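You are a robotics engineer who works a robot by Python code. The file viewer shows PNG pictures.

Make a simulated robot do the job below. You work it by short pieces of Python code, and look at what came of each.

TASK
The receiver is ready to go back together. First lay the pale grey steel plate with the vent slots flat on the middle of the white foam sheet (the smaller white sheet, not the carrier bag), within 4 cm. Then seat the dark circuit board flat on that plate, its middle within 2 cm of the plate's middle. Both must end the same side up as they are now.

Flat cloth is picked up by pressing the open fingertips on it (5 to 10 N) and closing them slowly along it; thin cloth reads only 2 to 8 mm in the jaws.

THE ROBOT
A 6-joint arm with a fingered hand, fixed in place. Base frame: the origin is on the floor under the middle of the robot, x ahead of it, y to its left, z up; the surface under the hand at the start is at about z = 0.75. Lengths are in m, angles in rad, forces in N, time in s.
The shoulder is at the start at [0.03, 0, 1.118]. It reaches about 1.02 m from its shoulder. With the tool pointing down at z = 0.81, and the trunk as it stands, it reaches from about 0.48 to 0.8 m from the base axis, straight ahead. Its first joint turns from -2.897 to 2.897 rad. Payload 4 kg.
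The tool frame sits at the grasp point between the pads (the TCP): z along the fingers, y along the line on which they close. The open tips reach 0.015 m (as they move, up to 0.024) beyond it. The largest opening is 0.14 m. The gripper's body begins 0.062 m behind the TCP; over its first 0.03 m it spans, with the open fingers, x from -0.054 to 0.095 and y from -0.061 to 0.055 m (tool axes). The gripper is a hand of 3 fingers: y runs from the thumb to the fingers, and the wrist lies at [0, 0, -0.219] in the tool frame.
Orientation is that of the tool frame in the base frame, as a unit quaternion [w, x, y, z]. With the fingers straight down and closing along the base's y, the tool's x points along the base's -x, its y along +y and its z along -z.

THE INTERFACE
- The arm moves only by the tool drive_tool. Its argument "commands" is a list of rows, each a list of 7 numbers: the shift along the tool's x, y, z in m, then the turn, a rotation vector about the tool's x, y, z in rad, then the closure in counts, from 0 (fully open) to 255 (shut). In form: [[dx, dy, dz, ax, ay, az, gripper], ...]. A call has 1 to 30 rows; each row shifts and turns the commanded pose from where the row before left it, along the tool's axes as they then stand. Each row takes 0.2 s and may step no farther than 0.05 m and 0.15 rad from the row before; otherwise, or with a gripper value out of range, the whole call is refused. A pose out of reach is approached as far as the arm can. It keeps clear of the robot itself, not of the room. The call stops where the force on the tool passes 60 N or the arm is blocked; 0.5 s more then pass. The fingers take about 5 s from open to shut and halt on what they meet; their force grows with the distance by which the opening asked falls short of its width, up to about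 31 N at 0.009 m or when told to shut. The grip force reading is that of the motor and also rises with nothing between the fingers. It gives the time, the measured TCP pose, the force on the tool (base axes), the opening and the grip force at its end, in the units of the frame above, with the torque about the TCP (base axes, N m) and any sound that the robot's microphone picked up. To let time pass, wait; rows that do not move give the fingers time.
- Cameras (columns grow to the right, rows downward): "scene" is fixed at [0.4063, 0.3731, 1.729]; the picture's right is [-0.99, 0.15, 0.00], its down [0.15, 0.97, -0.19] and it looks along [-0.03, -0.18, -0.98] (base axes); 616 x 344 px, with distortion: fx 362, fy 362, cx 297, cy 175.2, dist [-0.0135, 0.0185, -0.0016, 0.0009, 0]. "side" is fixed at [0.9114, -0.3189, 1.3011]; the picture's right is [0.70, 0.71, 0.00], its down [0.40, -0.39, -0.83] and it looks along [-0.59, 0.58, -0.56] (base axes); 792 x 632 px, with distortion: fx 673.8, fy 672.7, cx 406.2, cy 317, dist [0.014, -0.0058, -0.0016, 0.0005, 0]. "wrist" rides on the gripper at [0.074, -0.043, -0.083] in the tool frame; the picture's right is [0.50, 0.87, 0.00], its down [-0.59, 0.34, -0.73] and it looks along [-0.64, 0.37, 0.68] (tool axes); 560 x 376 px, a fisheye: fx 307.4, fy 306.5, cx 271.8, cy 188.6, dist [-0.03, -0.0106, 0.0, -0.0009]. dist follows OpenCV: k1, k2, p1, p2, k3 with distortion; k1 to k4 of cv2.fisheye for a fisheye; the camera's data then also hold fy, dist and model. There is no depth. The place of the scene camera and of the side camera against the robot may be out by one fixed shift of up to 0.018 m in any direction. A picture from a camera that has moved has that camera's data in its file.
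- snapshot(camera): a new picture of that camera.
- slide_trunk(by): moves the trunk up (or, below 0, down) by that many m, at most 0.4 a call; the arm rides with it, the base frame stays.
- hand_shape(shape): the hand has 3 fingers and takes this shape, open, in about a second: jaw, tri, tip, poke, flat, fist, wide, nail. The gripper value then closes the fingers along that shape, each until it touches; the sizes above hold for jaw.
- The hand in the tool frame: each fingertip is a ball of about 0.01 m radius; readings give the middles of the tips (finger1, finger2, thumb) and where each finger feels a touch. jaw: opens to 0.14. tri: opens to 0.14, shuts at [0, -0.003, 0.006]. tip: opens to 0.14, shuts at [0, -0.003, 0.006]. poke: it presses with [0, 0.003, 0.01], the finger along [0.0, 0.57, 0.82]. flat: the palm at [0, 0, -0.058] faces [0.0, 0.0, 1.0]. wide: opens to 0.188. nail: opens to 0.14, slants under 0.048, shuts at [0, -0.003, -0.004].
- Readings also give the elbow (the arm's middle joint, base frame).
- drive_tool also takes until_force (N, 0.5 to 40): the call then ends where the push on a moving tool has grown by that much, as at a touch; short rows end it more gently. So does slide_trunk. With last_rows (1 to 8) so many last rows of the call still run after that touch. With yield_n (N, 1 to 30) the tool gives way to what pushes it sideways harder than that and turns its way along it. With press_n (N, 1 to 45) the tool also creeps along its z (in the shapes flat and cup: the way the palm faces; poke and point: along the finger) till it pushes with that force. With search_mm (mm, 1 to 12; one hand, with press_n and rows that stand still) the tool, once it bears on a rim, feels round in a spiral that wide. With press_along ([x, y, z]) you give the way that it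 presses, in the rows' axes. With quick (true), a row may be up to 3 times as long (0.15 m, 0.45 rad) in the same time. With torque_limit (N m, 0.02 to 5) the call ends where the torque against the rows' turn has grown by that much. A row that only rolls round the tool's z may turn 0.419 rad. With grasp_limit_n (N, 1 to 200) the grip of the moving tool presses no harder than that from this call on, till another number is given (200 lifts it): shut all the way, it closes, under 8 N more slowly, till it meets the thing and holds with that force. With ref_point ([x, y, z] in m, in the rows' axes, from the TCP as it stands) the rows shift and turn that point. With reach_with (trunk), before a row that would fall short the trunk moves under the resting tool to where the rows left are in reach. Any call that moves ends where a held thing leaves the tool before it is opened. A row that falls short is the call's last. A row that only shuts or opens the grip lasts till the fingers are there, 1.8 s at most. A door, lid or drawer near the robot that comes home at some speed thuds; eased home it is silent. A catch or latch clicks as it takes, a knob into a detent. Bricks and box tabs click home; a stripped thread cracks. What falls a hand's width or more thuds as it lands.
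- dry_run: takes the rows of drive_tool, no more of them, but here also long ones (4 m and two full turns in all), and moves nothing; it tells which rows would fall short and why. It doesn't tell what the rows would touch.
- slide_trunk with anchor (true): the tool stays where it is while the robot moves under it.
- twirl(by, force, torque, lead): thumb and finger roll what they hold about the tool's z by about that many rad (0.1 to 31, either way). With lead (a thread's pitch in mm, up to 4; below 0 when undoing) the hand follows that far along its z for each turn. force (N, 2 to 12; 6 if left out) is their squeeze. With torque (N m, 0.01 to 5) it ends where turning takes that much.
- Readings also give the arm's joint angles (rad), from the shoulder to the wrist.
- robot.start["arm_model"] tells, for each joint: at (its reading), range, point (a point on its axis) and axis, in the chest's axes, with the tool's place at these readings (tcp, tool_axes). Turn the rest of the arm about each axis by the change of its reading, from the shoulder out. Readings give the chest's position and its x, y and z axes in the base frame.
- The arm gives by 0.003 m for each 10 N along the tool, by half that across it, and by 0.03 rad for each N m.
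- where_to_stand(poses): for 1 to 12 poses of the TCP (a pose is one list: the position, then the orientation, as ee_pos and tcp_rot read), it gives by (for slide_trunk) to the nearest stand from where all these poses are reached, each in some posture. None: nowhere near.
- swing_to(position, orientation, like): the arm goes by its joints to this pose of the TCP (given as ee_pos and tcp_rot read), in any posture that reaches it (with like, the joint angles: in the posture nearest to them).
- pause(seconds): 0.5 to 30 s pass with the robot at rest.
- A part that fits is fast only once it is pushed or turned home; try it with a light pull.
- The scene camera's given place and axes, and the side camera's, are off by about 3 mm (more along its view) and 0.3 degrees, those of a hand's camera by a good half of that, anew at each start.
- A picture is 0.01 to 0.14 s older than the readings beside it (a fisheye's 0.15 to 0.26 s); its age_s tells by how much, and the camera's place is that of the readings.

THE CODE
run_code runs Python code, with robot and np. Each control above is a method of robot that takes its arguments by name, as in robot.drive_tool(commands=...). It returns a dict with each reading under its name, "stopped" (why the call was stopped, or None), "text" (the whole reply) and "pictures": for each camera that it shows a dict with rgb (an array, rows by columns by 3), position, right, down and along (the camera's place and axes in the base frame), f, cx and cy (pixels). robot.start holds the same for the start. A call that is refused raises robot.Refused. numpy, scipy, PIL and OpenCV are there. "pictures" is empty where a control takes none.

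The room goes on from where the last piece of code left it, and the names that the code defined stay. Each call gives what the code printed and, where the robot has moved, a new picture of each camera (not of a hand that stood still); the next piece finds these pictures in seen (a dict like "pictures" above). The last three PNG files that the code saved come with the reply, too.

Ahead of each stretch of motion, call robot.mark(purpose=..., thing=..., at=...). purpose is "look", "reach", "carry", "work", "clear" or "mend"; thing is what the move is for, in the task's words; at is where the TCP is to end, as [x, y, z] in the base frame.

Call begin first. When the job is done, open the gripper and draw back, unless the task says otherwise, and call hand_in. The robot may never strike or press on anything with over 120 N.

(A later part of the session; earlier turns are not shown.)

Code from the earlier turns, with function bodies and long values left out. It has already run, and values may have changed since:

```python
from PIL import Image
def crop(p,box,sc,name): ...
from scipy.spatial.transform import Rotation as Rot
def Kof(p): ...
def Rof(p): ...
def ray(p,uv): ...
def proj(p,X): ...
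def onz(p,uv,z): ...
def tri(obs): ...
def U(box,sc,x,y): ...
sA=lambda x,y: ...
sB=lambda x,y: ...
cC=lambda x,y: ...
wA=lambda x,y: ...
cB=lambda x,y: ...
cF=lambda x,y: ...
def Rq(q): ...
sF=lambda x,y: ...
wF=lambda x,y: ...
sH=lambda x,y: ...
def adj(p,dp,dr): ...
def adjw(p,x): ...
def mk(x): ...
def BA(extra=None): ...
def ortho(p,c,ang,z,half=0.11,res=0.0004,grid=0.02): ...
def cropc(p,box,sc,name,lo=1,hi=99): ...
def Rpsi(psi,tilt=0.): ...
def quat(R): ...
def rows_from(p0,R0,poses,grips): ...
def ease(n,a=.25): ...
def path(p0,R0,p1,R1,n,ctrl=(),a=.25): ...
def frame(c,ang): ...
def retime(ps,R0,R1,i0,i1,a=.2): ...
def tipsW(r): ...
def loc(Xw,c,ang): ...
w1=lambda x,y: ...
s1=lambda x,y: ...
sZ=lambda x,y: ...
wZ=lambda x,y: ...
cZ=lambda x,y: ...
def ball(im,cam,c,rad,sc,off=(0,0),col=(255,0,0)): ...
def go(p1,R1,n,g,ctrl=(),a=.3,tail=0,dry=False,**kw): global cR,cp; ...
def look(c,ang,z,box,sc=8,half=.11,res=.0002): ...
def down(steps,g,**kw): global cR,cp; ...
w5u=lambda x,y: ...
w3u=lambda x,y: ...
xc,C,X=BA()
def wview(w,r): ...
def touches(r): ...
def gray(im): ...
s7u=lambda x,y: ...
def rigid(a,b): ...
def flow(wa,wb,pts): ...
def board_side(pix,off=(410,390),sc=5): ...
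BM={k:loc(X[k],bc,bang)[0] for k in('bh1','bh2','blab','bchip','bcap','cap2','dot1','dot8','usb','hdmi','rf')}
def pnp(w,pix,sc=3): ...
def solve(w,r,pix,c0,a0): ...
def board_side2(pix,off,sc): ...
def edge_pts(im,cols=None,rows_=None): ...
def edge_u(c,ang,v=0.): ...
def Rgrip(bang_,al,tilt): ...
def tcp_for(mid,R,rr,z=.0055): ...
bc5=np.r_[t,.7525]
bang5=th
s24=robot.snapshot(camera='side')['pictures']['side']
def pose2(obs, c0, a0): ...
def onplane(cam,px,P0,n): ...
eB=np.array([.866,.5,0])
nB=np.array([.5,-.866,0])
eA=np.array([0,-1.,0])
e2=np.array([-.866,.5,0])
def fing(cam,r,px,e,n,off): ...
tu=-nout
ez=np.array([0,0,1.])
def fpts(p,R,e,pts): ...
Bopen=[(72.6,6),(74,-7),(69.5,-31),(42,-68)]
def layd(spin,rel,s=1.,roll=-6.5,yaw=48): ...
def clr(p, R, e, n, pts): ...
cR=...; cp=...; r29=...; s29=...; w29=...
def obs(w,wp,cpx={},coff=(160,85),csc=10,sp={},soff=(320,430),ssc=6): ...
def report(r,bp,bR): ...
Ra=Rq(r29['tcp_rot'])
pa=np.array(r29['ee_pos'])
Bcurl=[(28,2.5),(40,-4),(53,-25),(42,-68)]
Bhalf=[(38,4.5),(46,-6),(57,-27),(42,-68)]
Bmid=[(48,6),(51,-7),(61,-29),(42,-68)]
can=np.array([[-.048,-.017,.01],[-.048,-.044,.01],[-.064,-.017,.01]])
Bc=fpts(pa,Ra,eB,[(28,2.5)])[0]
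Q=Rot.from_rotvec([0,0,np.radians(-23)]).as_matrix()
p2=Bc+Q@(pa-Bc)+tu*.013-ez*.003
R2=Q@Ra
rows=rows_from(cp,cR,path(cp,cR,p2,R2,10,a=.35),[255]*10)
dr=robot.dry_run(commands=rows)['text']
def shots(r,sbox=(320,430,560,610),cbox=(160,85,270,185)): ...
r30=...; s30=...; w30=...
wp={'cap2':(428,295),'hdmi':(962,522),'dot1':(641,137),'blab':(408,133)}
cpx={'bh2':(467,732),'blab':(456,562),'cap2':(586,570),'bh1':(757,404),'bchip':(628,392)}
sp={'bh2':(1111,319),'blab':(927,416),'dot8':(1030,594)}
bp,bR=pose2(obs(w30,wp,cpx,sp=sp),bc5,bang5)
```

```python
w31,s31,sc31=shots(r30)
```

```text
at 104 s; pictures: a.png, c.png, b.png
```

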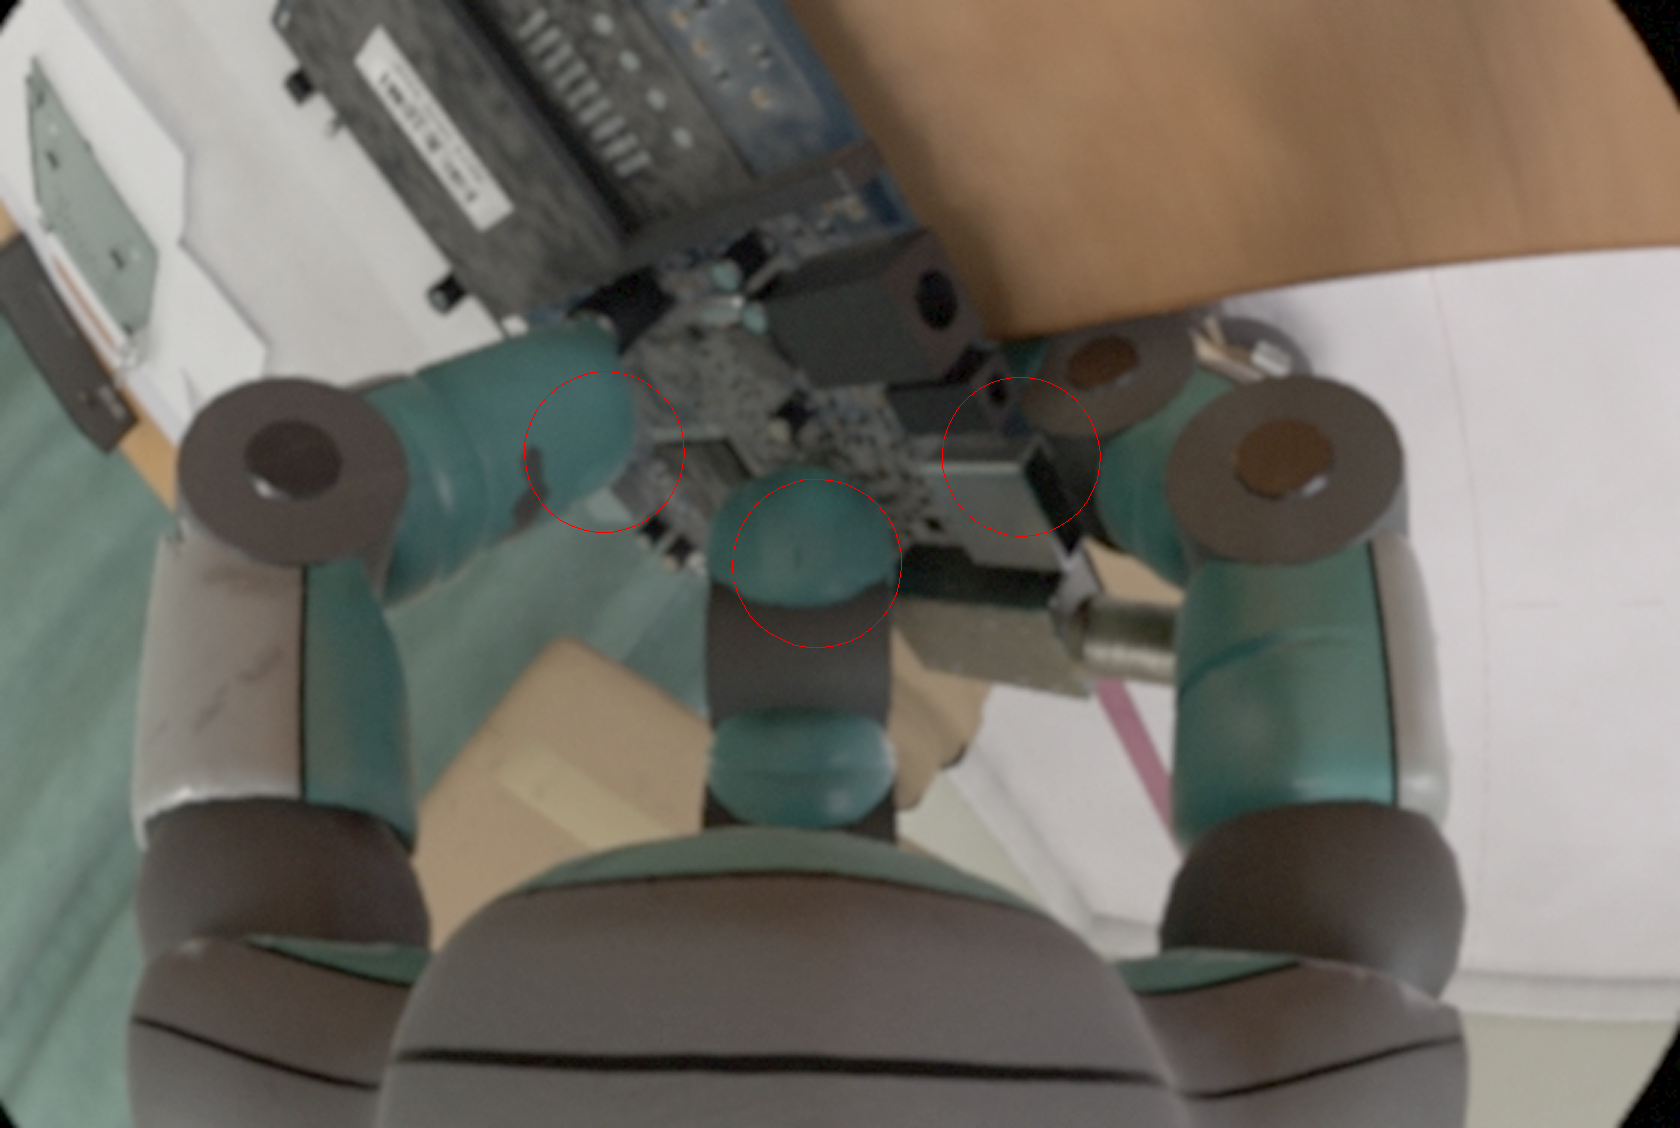

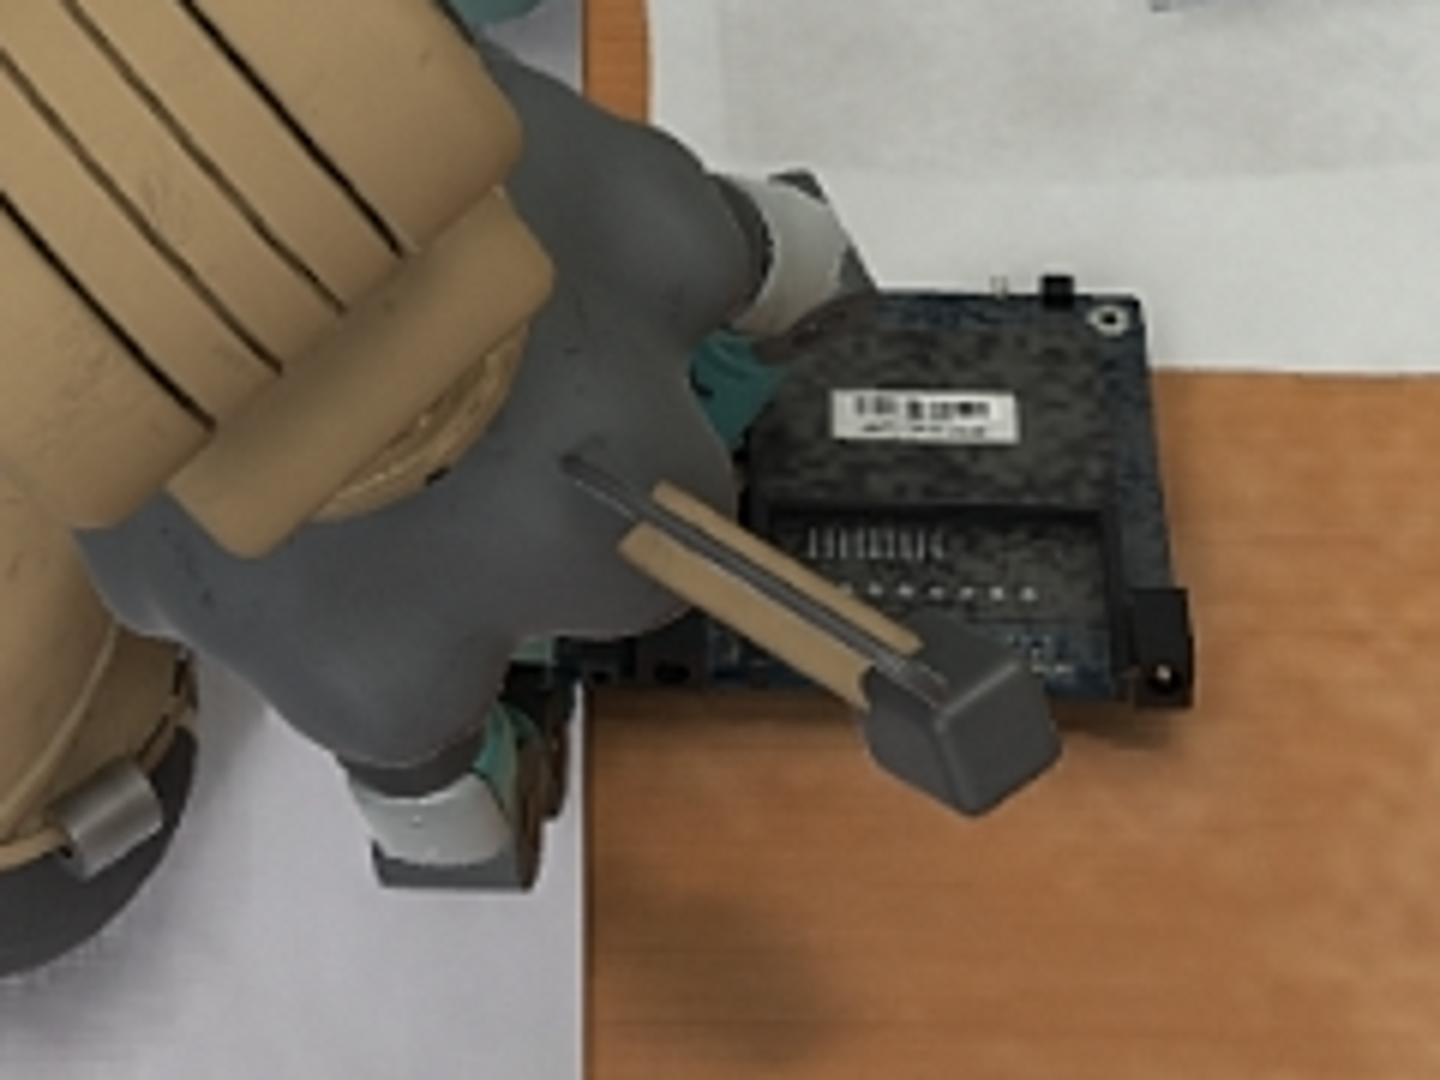

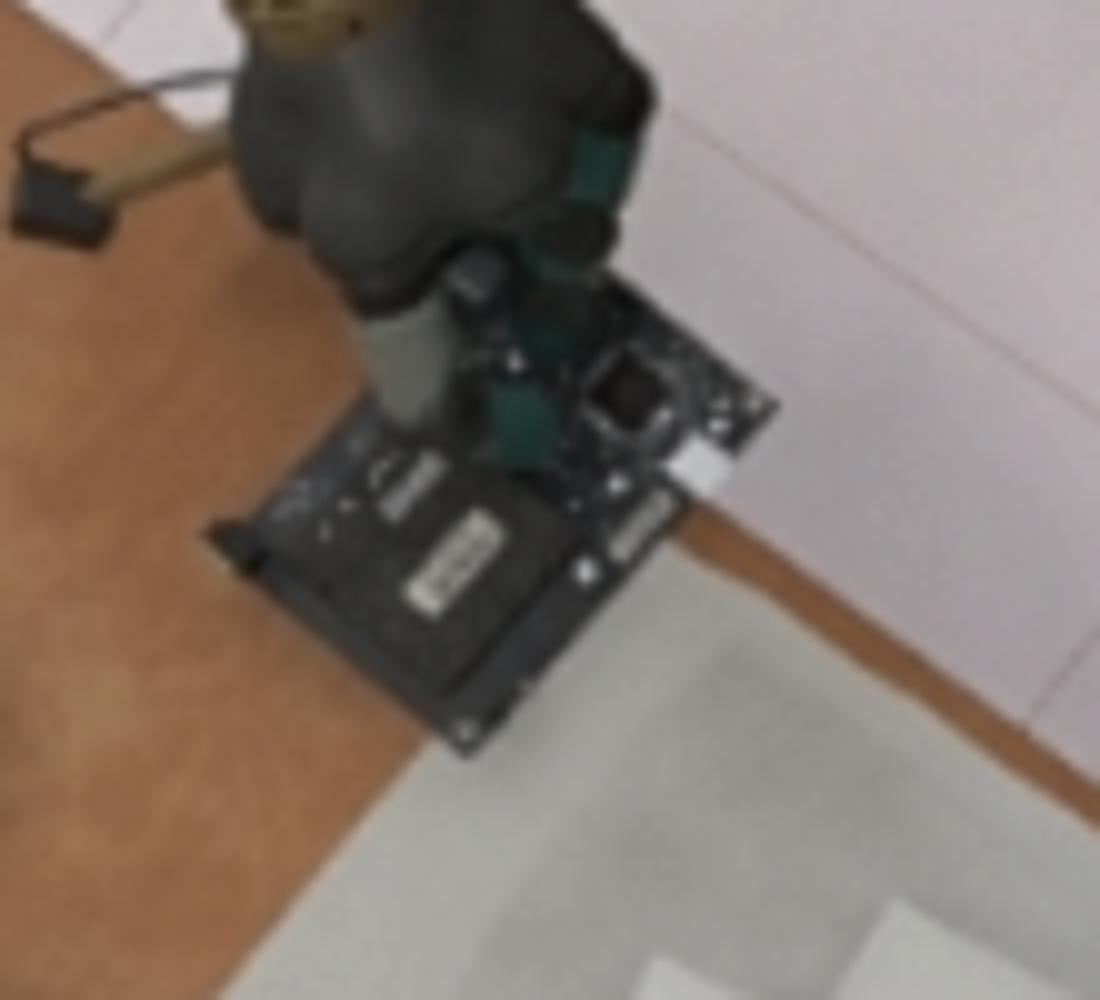

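```python
Bc=fpts(cp,cR,eB,[(35,4)])[0];Q=Rot.from_rotvec([0,0,np.radians(7)]).as_matrix()
p2=Bc+Q@(cp-Bc)-tu*.012;R2=Q@cR
robot.mark(purpose='mend',thing='dark circuit board',at=[float(x) for x in p2])
r32=go(p2,R2,7,255,a=.35,tail=1);print(loc(tipsW(r32),bc5,bang5))
w32,s32,sc32=shots(r32)
```

```text
t: 105.5
ee_pos: [0.5612, -0.0235, 0.7672]
tcp_rot: [-0.217, 0.957, -0.111, -0.156]
force: [0.0, 0.5, 0.3]
wrist_torque: [0.04, -0.02, 0.01]
gripper_width: 0.0359
grip_force: 7.8
shape: jaw
fingertips: [[0.0272, 0.0154, 0.003], [0.0049, -0.003, -0.0055], [-0.0006, -0.0329, 0.0044]]
touch: [[0.0229, 0.012, -0.0045], -, [0.0073, -0.0324, 0.0107]]
joint angles: [0.206, 1.196, 0.0, 2.646, 0.426, 1.916, 1.672]
elbow: [0.3613, -0.0696, 1.2507]
joints allow a turn about the tool's z of: [1.222, -4.538]
trunk travel left (down, up): [-0.117, 0.473]
chest position: [0.0001, 0.0004, 1.1191]
chest axes: [[1.0, 0.0, -0.0003], [0.0, 1.0, 0.0], [0.0003, 0.0, 1.0]]
stopped in row 8: the held thing left the tool; the commanded pose is now the measured one
[[-0.0444 -0.0297  0.7493]
 [-0.0426 -0.0092  0.7714]
 [-0.0195  0.0124  0.7762]]
at 106 s; pictures: scene, wrist, side, a.png, c.png, b.png
```

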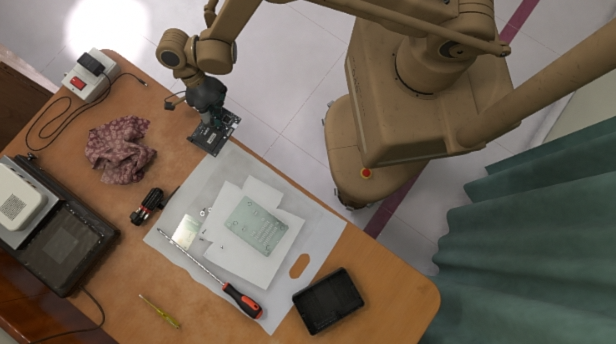

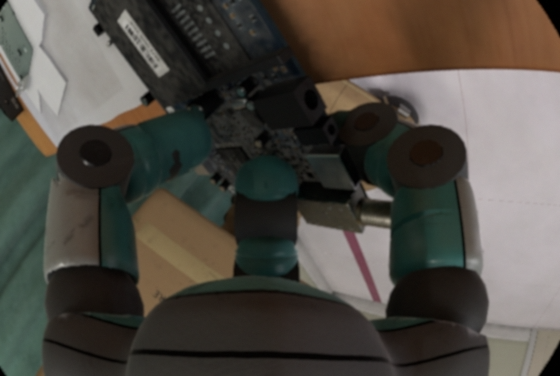

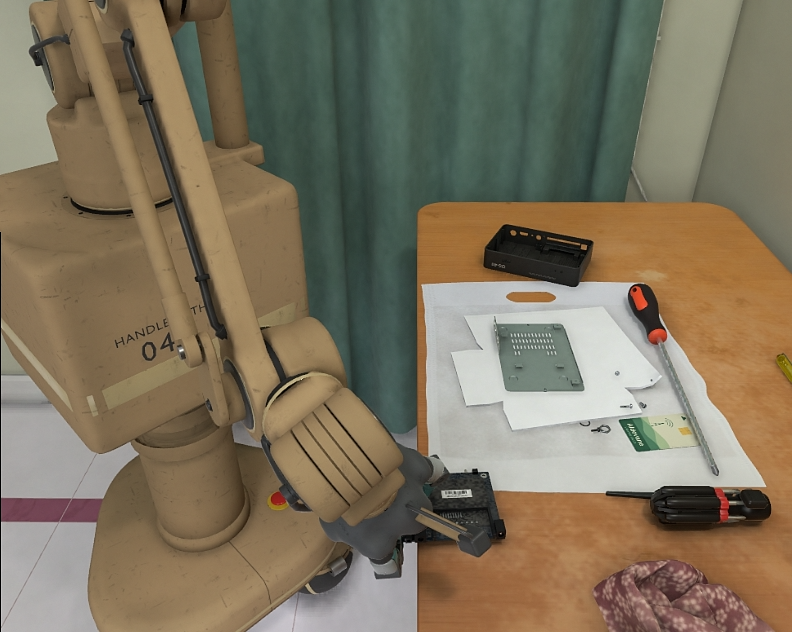

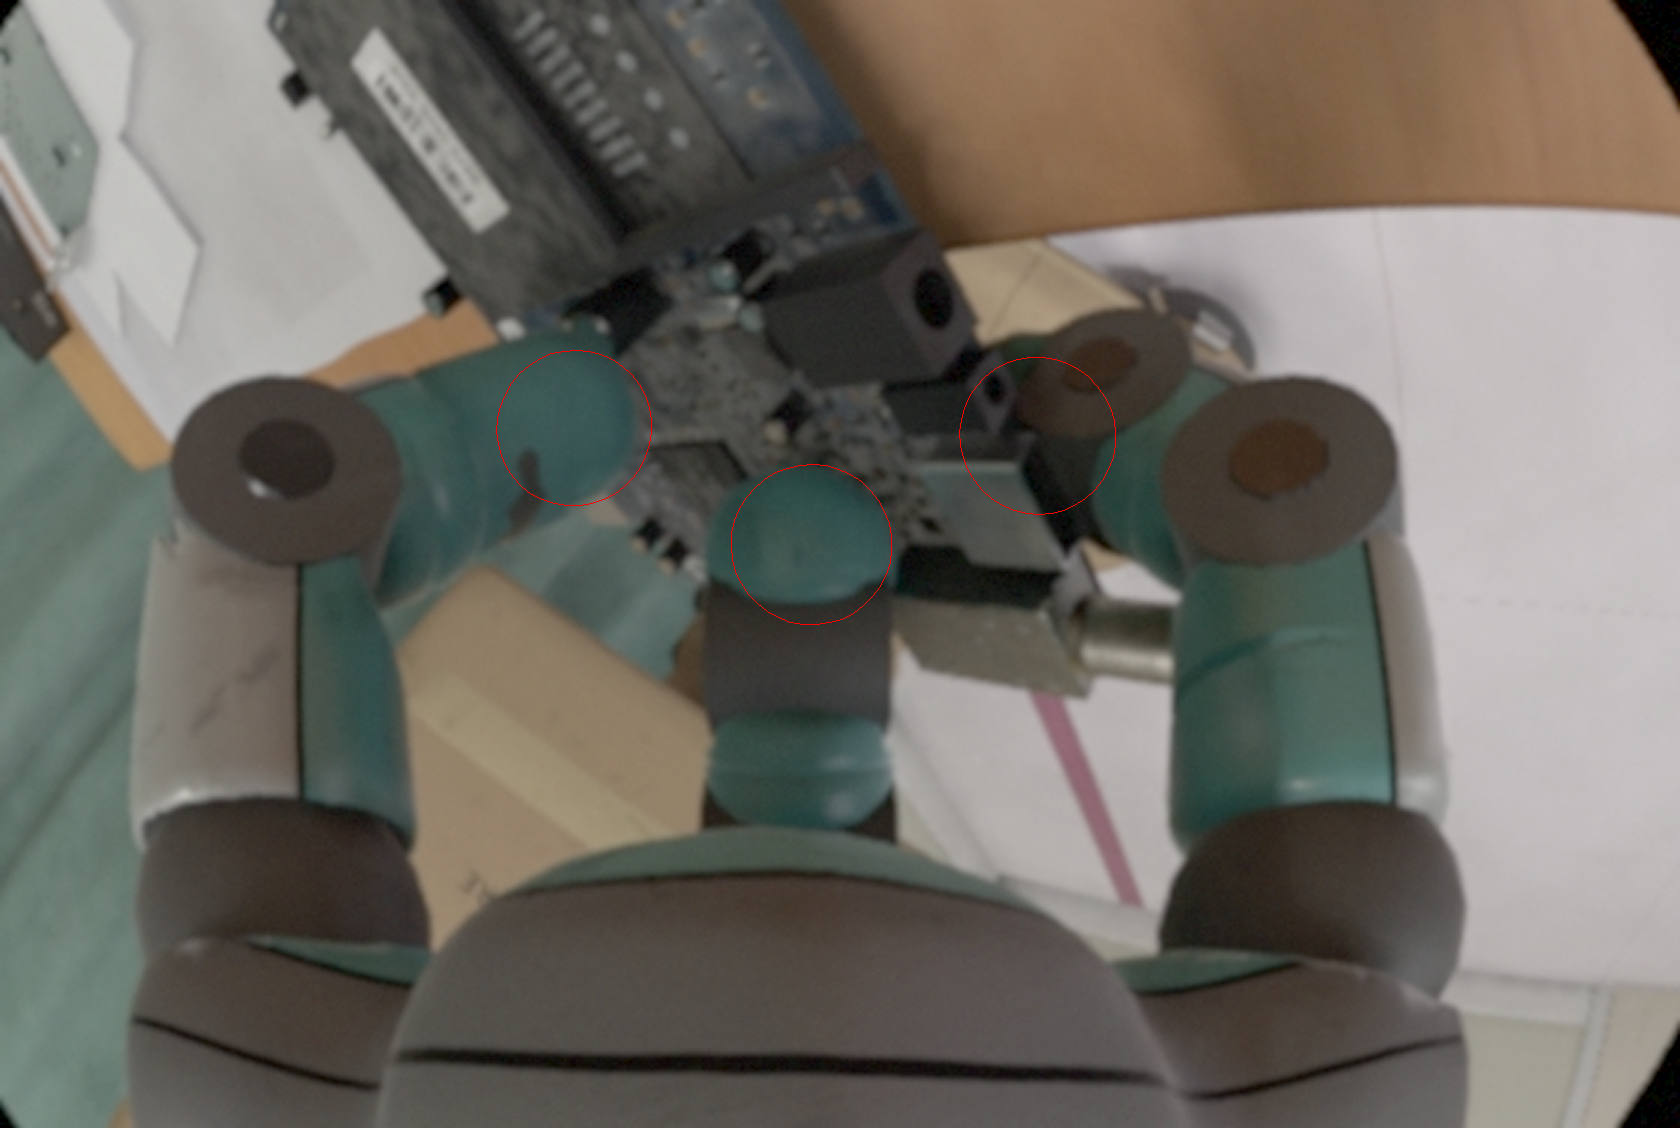

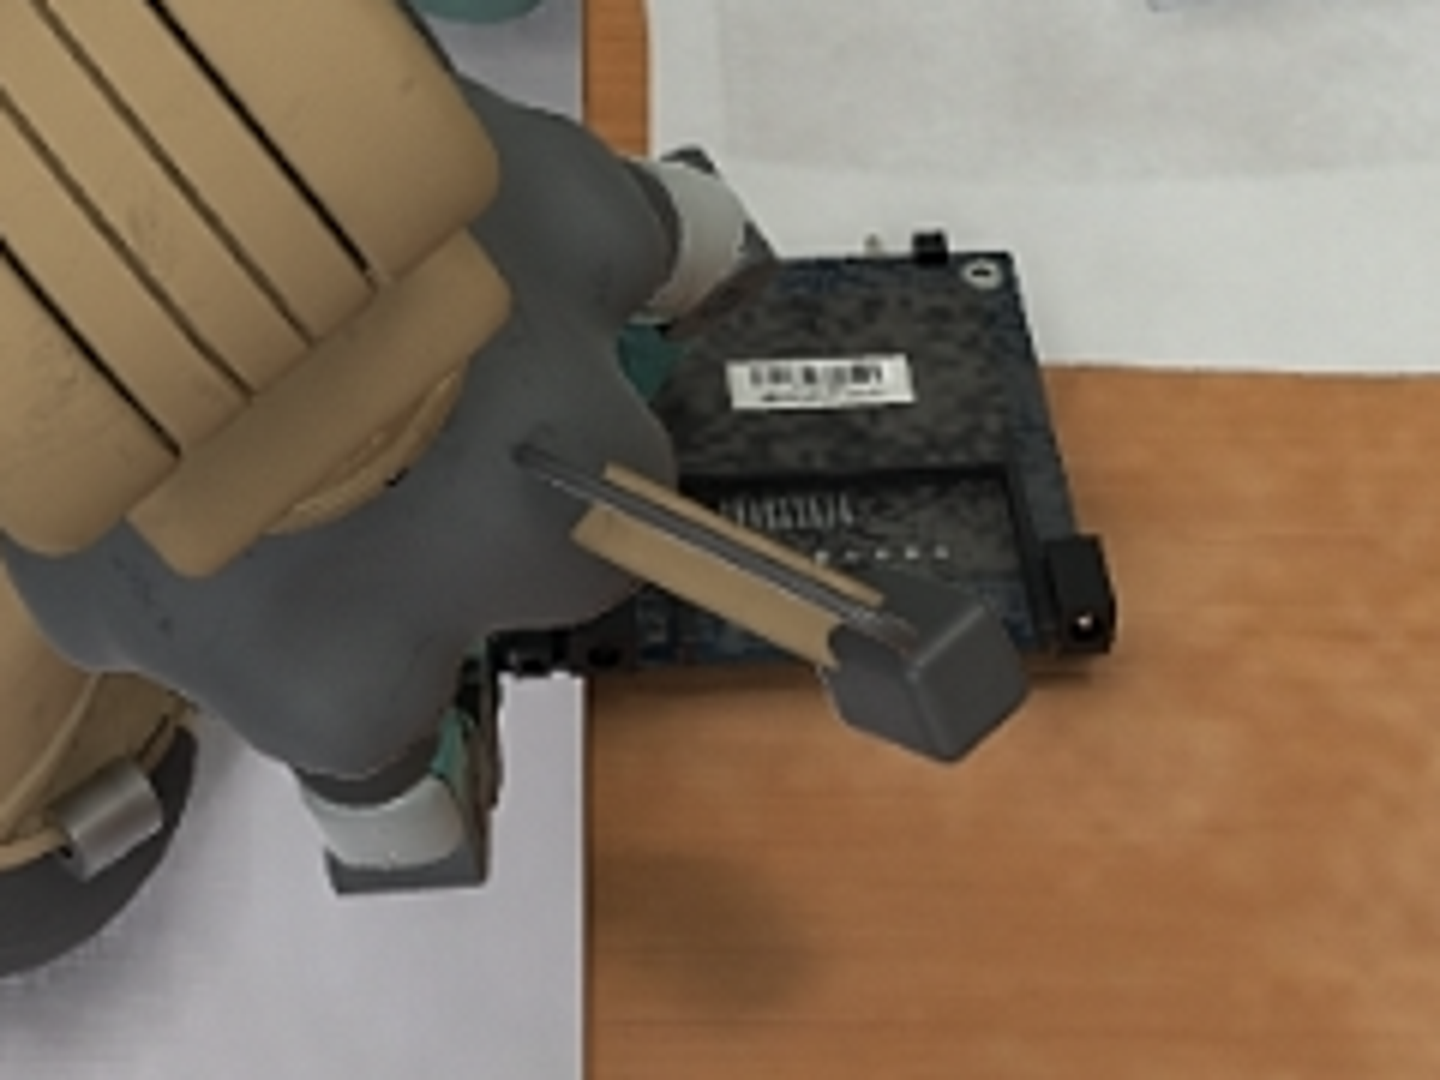

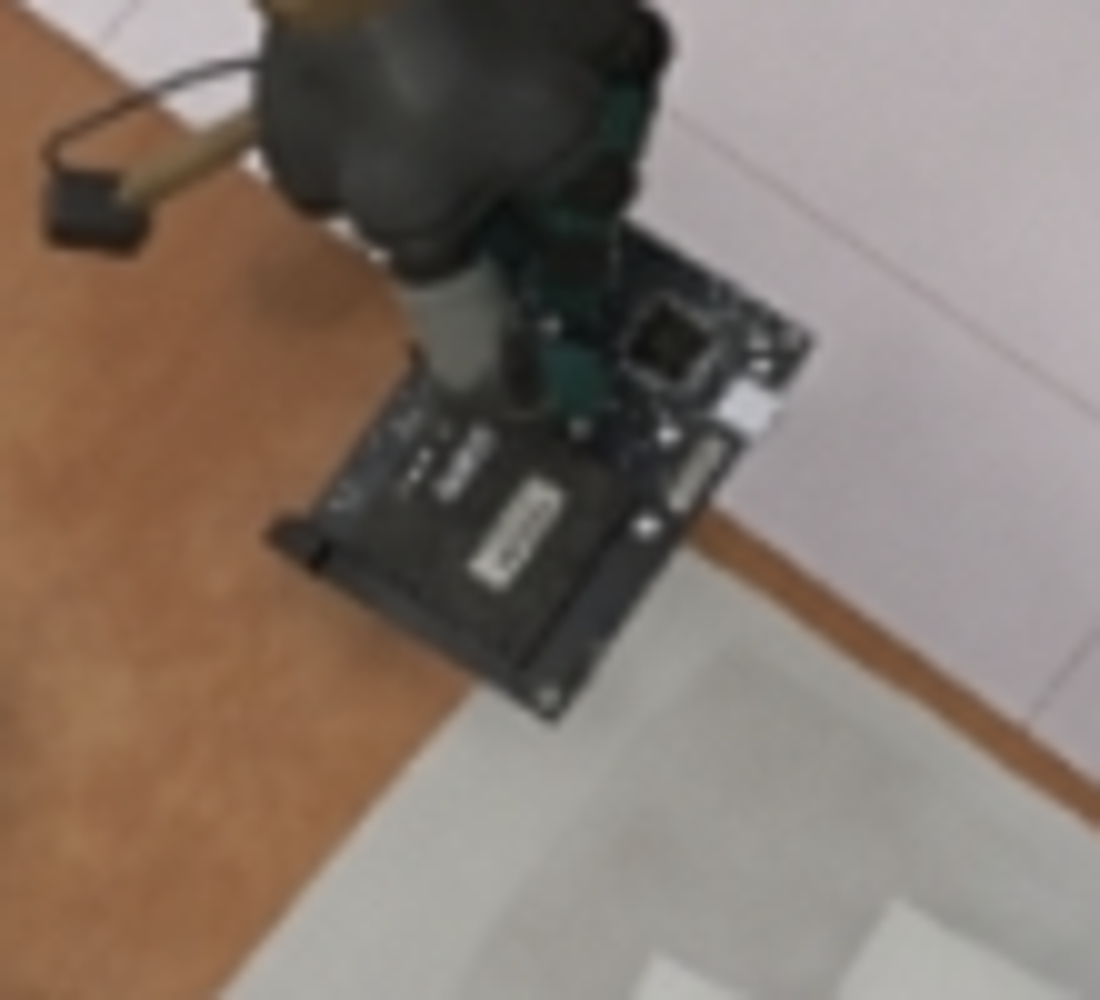

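```python
print(cp,p2,Rot.from_matrix(cR.T@R2).as_rotvec(),w32['position'],p2+R2@np.array([.074,-.043,-.083]))
cp=(cp+2*p2)/3;cR=R2
wp={'cap2':(436,301),'dot1':(680,139),'blab':(430,132)}
cpx={'bh2':(549,695),'blab':(519,533),'cap2':(647,525),'bh1':(792,337),'bchip':(668,342)}
sp={'bh2':(982,272),'blab':(822,382),'dot8':(940,551)}
bp,bR=pose2(obs(w32,wp,cpx,sp=sp),bc5,bang5);report(r32,bp,bR)
# flat pose after hinging down about the +v edge
yw=Rot.from_matrix(bR).as_euler('ZYX')[0];Rfl=Rot.from_rotvec([0,0,yw]).as_matrix();bfl=bp+bR@[0,.0475,0]-Rfl@[0,.0475,0];bfl[2]=.7525
inb=lambda X:((X-bfl)@Rfl*1000).round(0).tolist()
print('flat centre',loc(bfl,bc5,bang5),'edge u at v=-57,0,58',[round(edge_u(bfl,yw,v)*1000,1) for v in (-.057,0,.058)])
for q in (Bcurl,Bhalf,Bmid,Bopen): print(inb(fpts(cp,cR,eB,q)))
print('F2',inb(fpts(cp,cR,e2,[(-5.7,-5.5),(0,-1.3),(10,6),(25,13),(46,6),(72,6)])))
print('A',inb(fpts(cp,cR,eA,[(33,4),(38,5),(48,6),(60,6),(73,6)])))
print(flow(w32,seen['wrist'],[(226,46),(146,100),(311,99),(143,44)]))
```

```text
[ 0.5612 -0.0235  0.7672] [ 0.561 -0.023  0.769] [-0.0017 -0.0022  0.0034] [ 0.6626 -0.0337  0.8289] [ 0.6626 -0.0332  0.8305]
board [0.5788 0.0146 0.7574] yaw,pitch,roll [49.24 -1.09 -6.24] rms 0.78
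 tips [[-39.6, -36.3, -11.4], [-36.1, -18.5, 12.7], [-11.5, 1.0, 19.2]]
 touch [[-40.0, -36.3, -2.1], None, [-7.1, -1.5, 10.4]]
 corners (table frame) [[-69.5, -38.0, 759.4], [-75.3, 52.8, 749.4], [58.1, 61.6, 752.0], [63.9, -29.1, 761.9]] centre [[ -5.8  11.9 757.3]]
flat centre [[-0.0074  0.0099  0.7525]] edge u at v=-57,0,58 [np.float64(-14.1), np.float64(-10.0), np.float64(-5.9)]
[[-40.0, -34.0, -0.0], [-41.0, -48.0, -0.0], [-45.0, -69.0, 11.0], [-52.0, -80.0, 54.0]]
[[-39.0, -42.0, -7.0], [-41.0, -54.0, -2.0], [-45.0, -74.0, 11.0], [-52.0, -80.0, 54.0]]
[[-39.0, -50.0, -13.0], [-41.0, -59.0, -3.0], [-45.0, -78.0, 11.0], [-52.0, -80.0, 54.0]]
[[-39.0, -71.0, -25.0], [-41.0, -79.0, -15.0], [-46.0, -86.0, 8.0], [-52.0, -80.0, 54.0]]
F2 [[-36.0, -16.0, 20.0], [-41.0, -12.0, 17.0], [-48.0, -3.0, 12.0], [-59.0, 8.0, 8.0], [-78.0, 15.0, 16.0], [-101.0, 29.0, 19.0]]
A [[-11.0, 3.0, 25.0], [-7.0, 5.0, 26.0], [2.0, 9.0, 29.0], [12.0, 14.0, 33.0], [23.0, 18.0, 38.0]]
[[ 0.1036  0.2794]
 [ 0.4028 -0.1144]
 [-0.1823  0.183 ]
 [ 0.0281  0.0063]]
at 106 s; pictures: none, as the robot has not moved
```

```python
cp=np.array([0.5611,-0.0234,0.7675])
Bc=fpts(cp,cR,eB,[(35,4)])[0];Q=Rot.from_rotvec([0,0,np.radians(-6)]).as_matrix()
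p2=Bc+Q@(cp-Bc)+ez*.009+tu*.001;R2=Q@cR
robot.mark(purpose='mend',thing='dark circuit board',at=[float(x) for x in p2])
r33=go(p2,R2,4,22,a=.3,tail=2);print(loc(tipsW(r33),bc5,bang5))
w33,s33,sc33=shots(r33)
```

```text
t: 106.9
ee_pos: [0.5625, -0.0213, 0.7762]
tcp_rot: [-0.225, 0.95, -0.16, -0.147]
force: [1.4, 0.9, 0.2]
mean force: [0.09, -0.02, 0.25]
wrist_torque: [0.0, 0.02, 0.01]
gripper_width: 0.1279
grip_force: 0.0
shape: jaw
fingertips: [[0.0655, 0.0368, 0.0054], [-0.0641, 0.0369, 0.0061], [-0.0007, -0.074, 0.0065]]
joint angles: [0.213, 1.166, 0.0, 2.655, 0.454, 1.878, 1.761]
elbow: [0.3553, -0.0755, 1.2596]
joints allow a turn about the tool's z of: [1.222, -4.712]
trunk travel left (down, up): [-0.117, 0.473]
chest position: [0.0, 0.0004, 1.1191]
chest axes: [[1.0, 0.0, -0.0003], [0.0, 1.0, 0.0], [0.0003, 0.0, 1.0]]
[[-0.0447 -0.0662  0.7346]
 [-0.105   0.0394  0.7795]
 [ 0.0203  0.0248  0.799 ]]
at 107 s; pictures: scene, wrist, side, a.png, c.png, b.png
```

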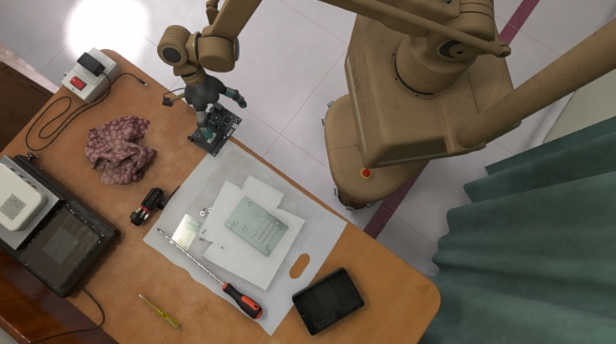

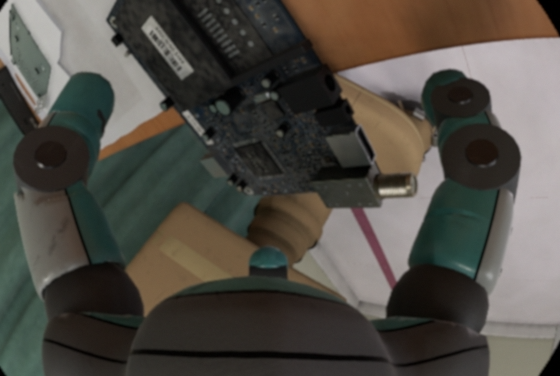

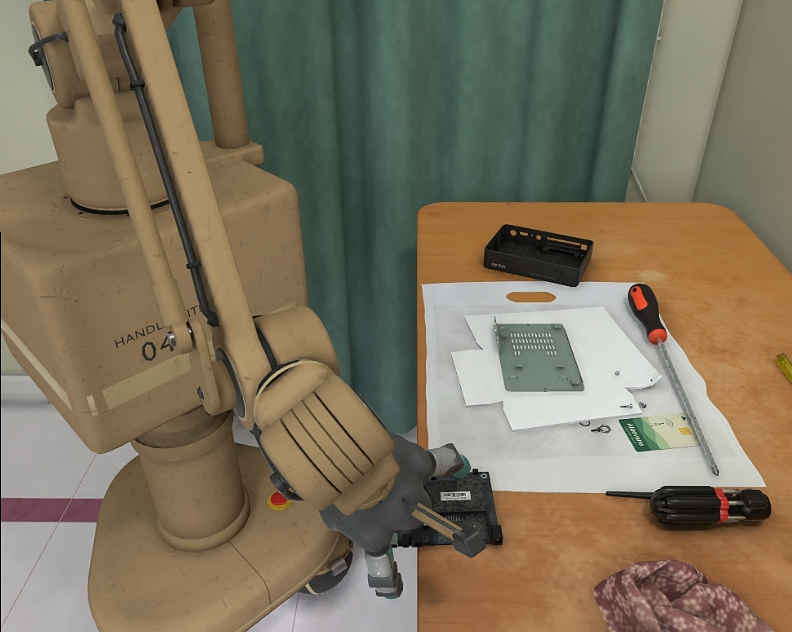

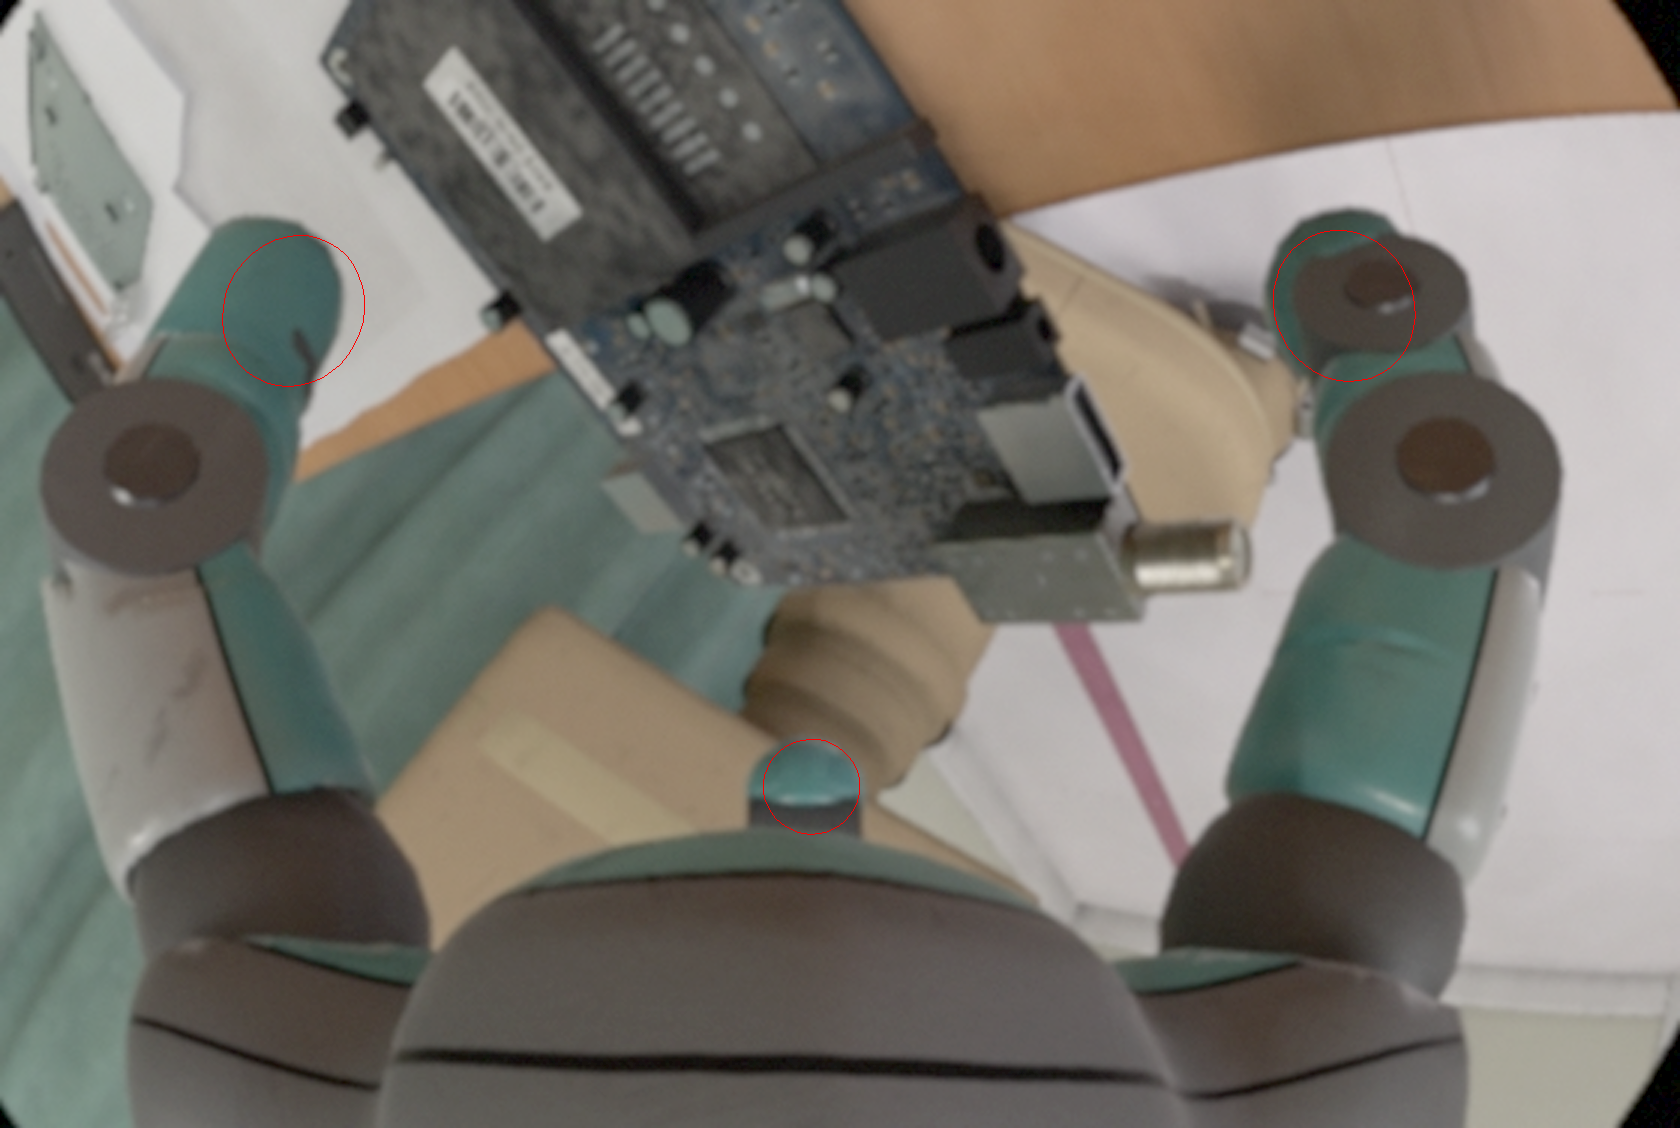

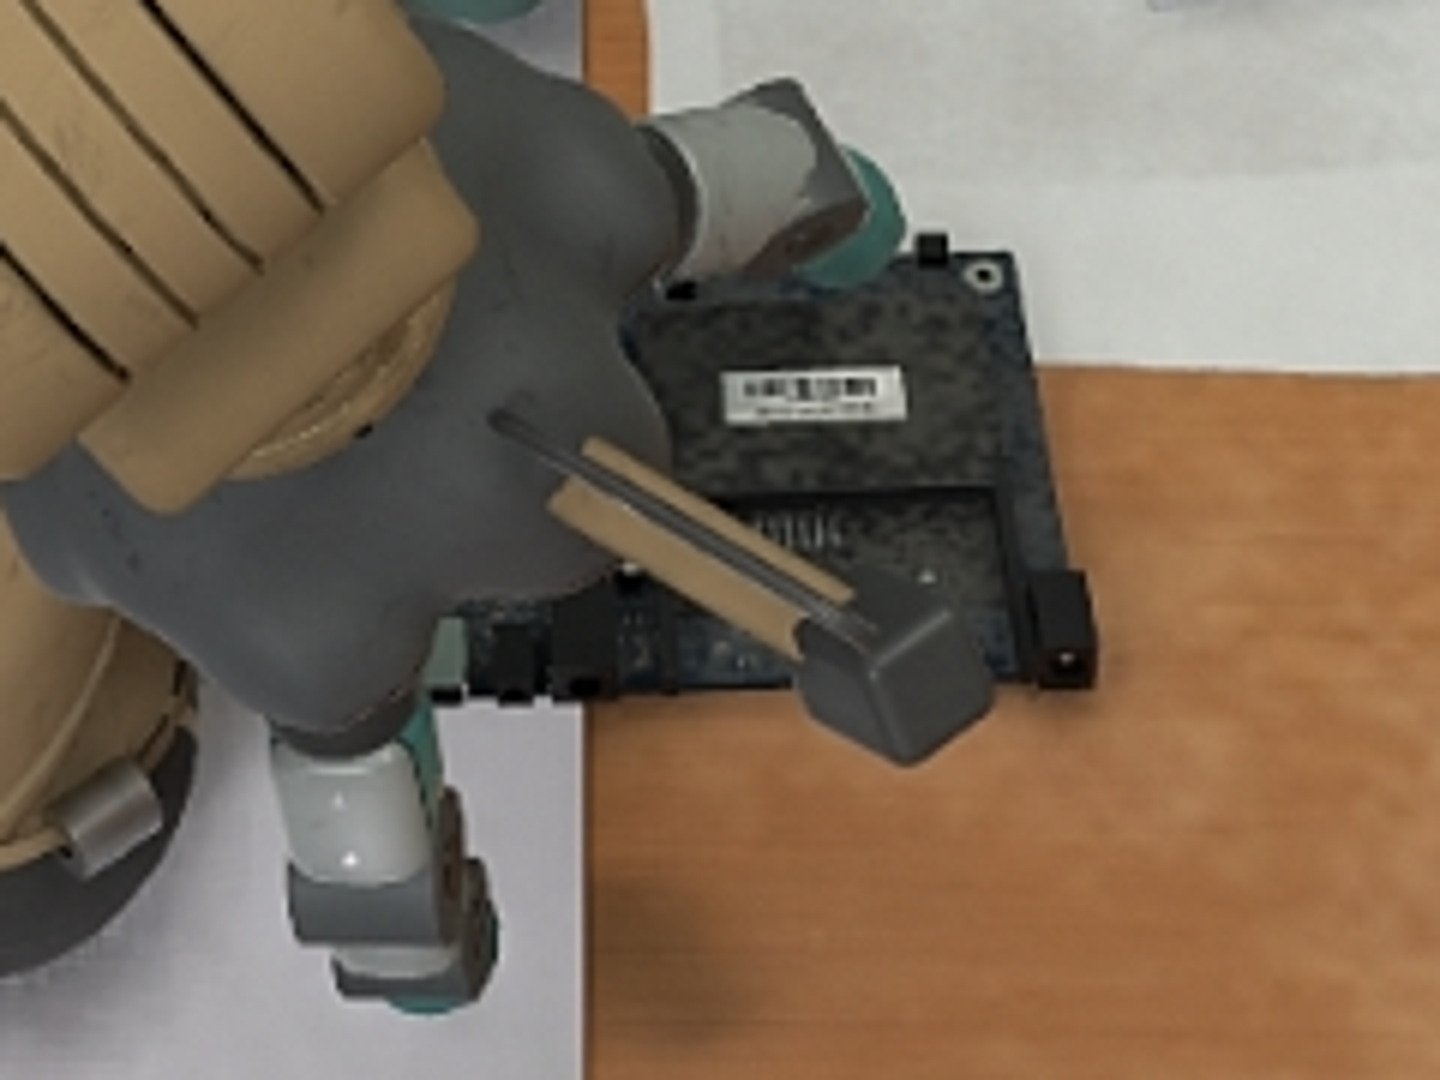

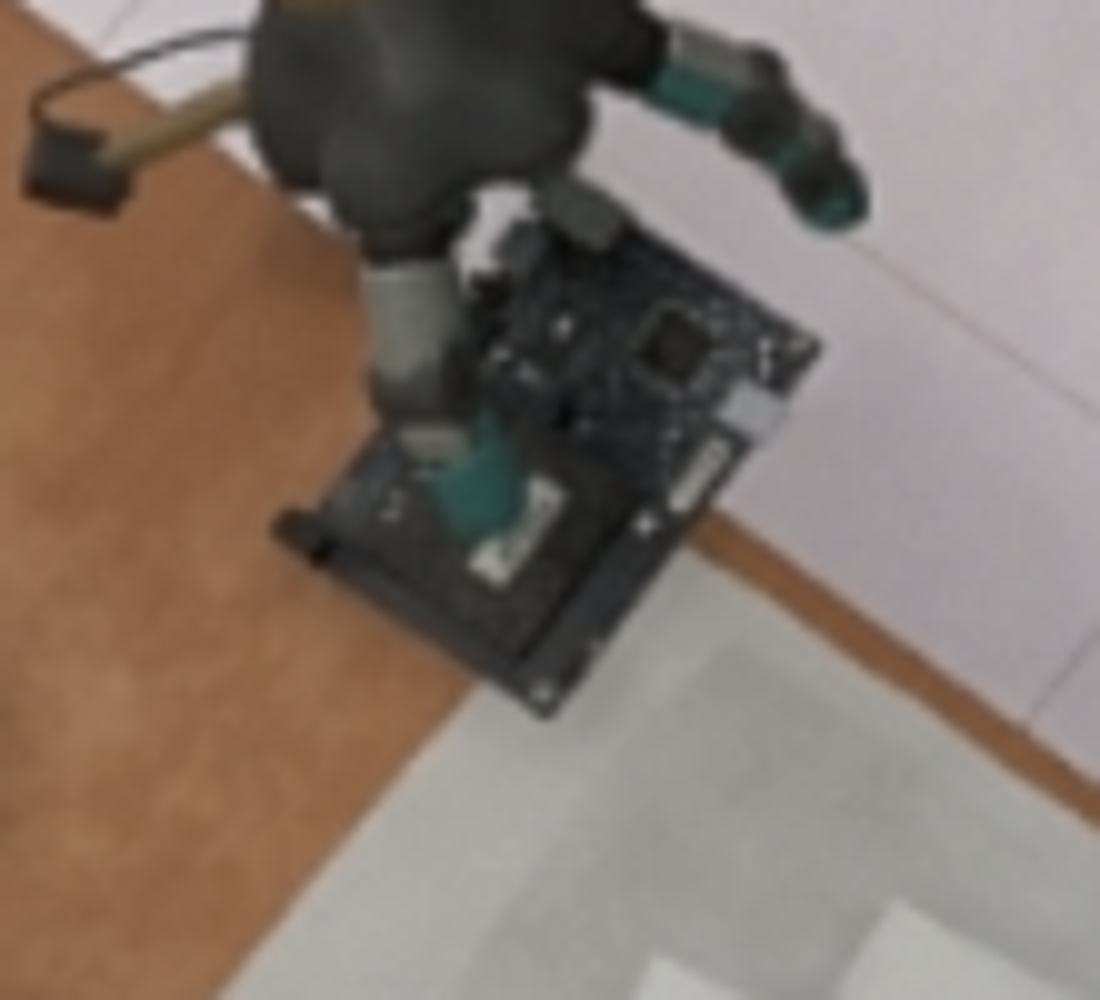

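```python
wp={'bcap':(670,321),'cap2':(491,320),'dot1':(752,131),'blab':(502,143),'bchip':(777,480),'usb':(643,503),'hdmi':(1045,450),'rf':(1040,579),'bh1':(746,572)}
cpx={'bh2':(543,693),'cap2':(645,523),'bh1':(799,343),'bchip':(675,347)}
sp={'bh2':(983,274),'blab':(814,394),'dot8':(928,577)}
bp,bR=pose2(obs(w33,wp),bc5,bang5);report(r33,bp,bR)
bp,bR=pose2(obs(w33,{},cpx,sp=sp),bc5,bang5);report(r33,bp,bR)
bp,bR=pose2(obs(w33,wp,cpx,sp=sp),bc5,bang5);report(r33,bp,bR)
bang6=Rot.from_matrix(bR).as_euler('ZYX')[0];bc6=np.r_[bp[:2],.7525];BF6=frame(bc6,bang6)
print([round(edge_u(bc6,bang6,v)*1000,1) for v in (-.057,0,.058)])
Image.fromarray(ortho(adjw(w33,xc),bc6,bang6,.7525,half=.09,res=.00015,grid=.01)).save('b.png')
```

```text
board [0.5783 0.0142 0.7545] yaw,pitch,roll [47.94 -0.18  0.37] rms 0.47
 tips [[-40.0, -74.9, -19.3], [-95.5, 33.5, 25.0], [29.2, 13.6, 44.3]]
 corners (table frame) [[-71.1, -36.5, 752.4], [-75.1, 54.9, 753.0], [58.5, 60.7, 753.4], [62.4, -30.7, 752.8]] centre [[ -6.4  12.  754.5]]
board [0.578  0.0157 0.7533] yaw,pitch,roll [47.63  0.14  1.1 ] rms 0.11
 tips [[-40.3, -76.5, -17.3], [-96.7, 32.1, 25.3], [28.0, 13.1, 45.6]]
 corners (table frame) [[-70.6, -34.9, 751.0], [-74.0, 56.5, 752.7], [59.6, 61.6, 752.4], [63.0, -29.8, 750.7]] centre [[ -5.5  13.3 753.3]]
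board [0.5784 0.0142 0.7545] yaw,pitch,roll [47.86 -0.22  0.37] rms 0.48
 tips [[-39.9, -74.9, -19.3], [-95.6, 33.4, 25.1], [29.1, 13.7, 44.3]]
 corners (table frame) [[-71.1, -36.5, 752.4], [-75.0, 54.9, 753.0], [58.6, 60.5, 753.5], [62.5, -30.9, 752.9]] centre [[ -6.3  12.  754.6]]
[np.float64(-12.0), np.float64(-9.4), np.float64(-6.6)]
at 107 s; pictures: b.png
```

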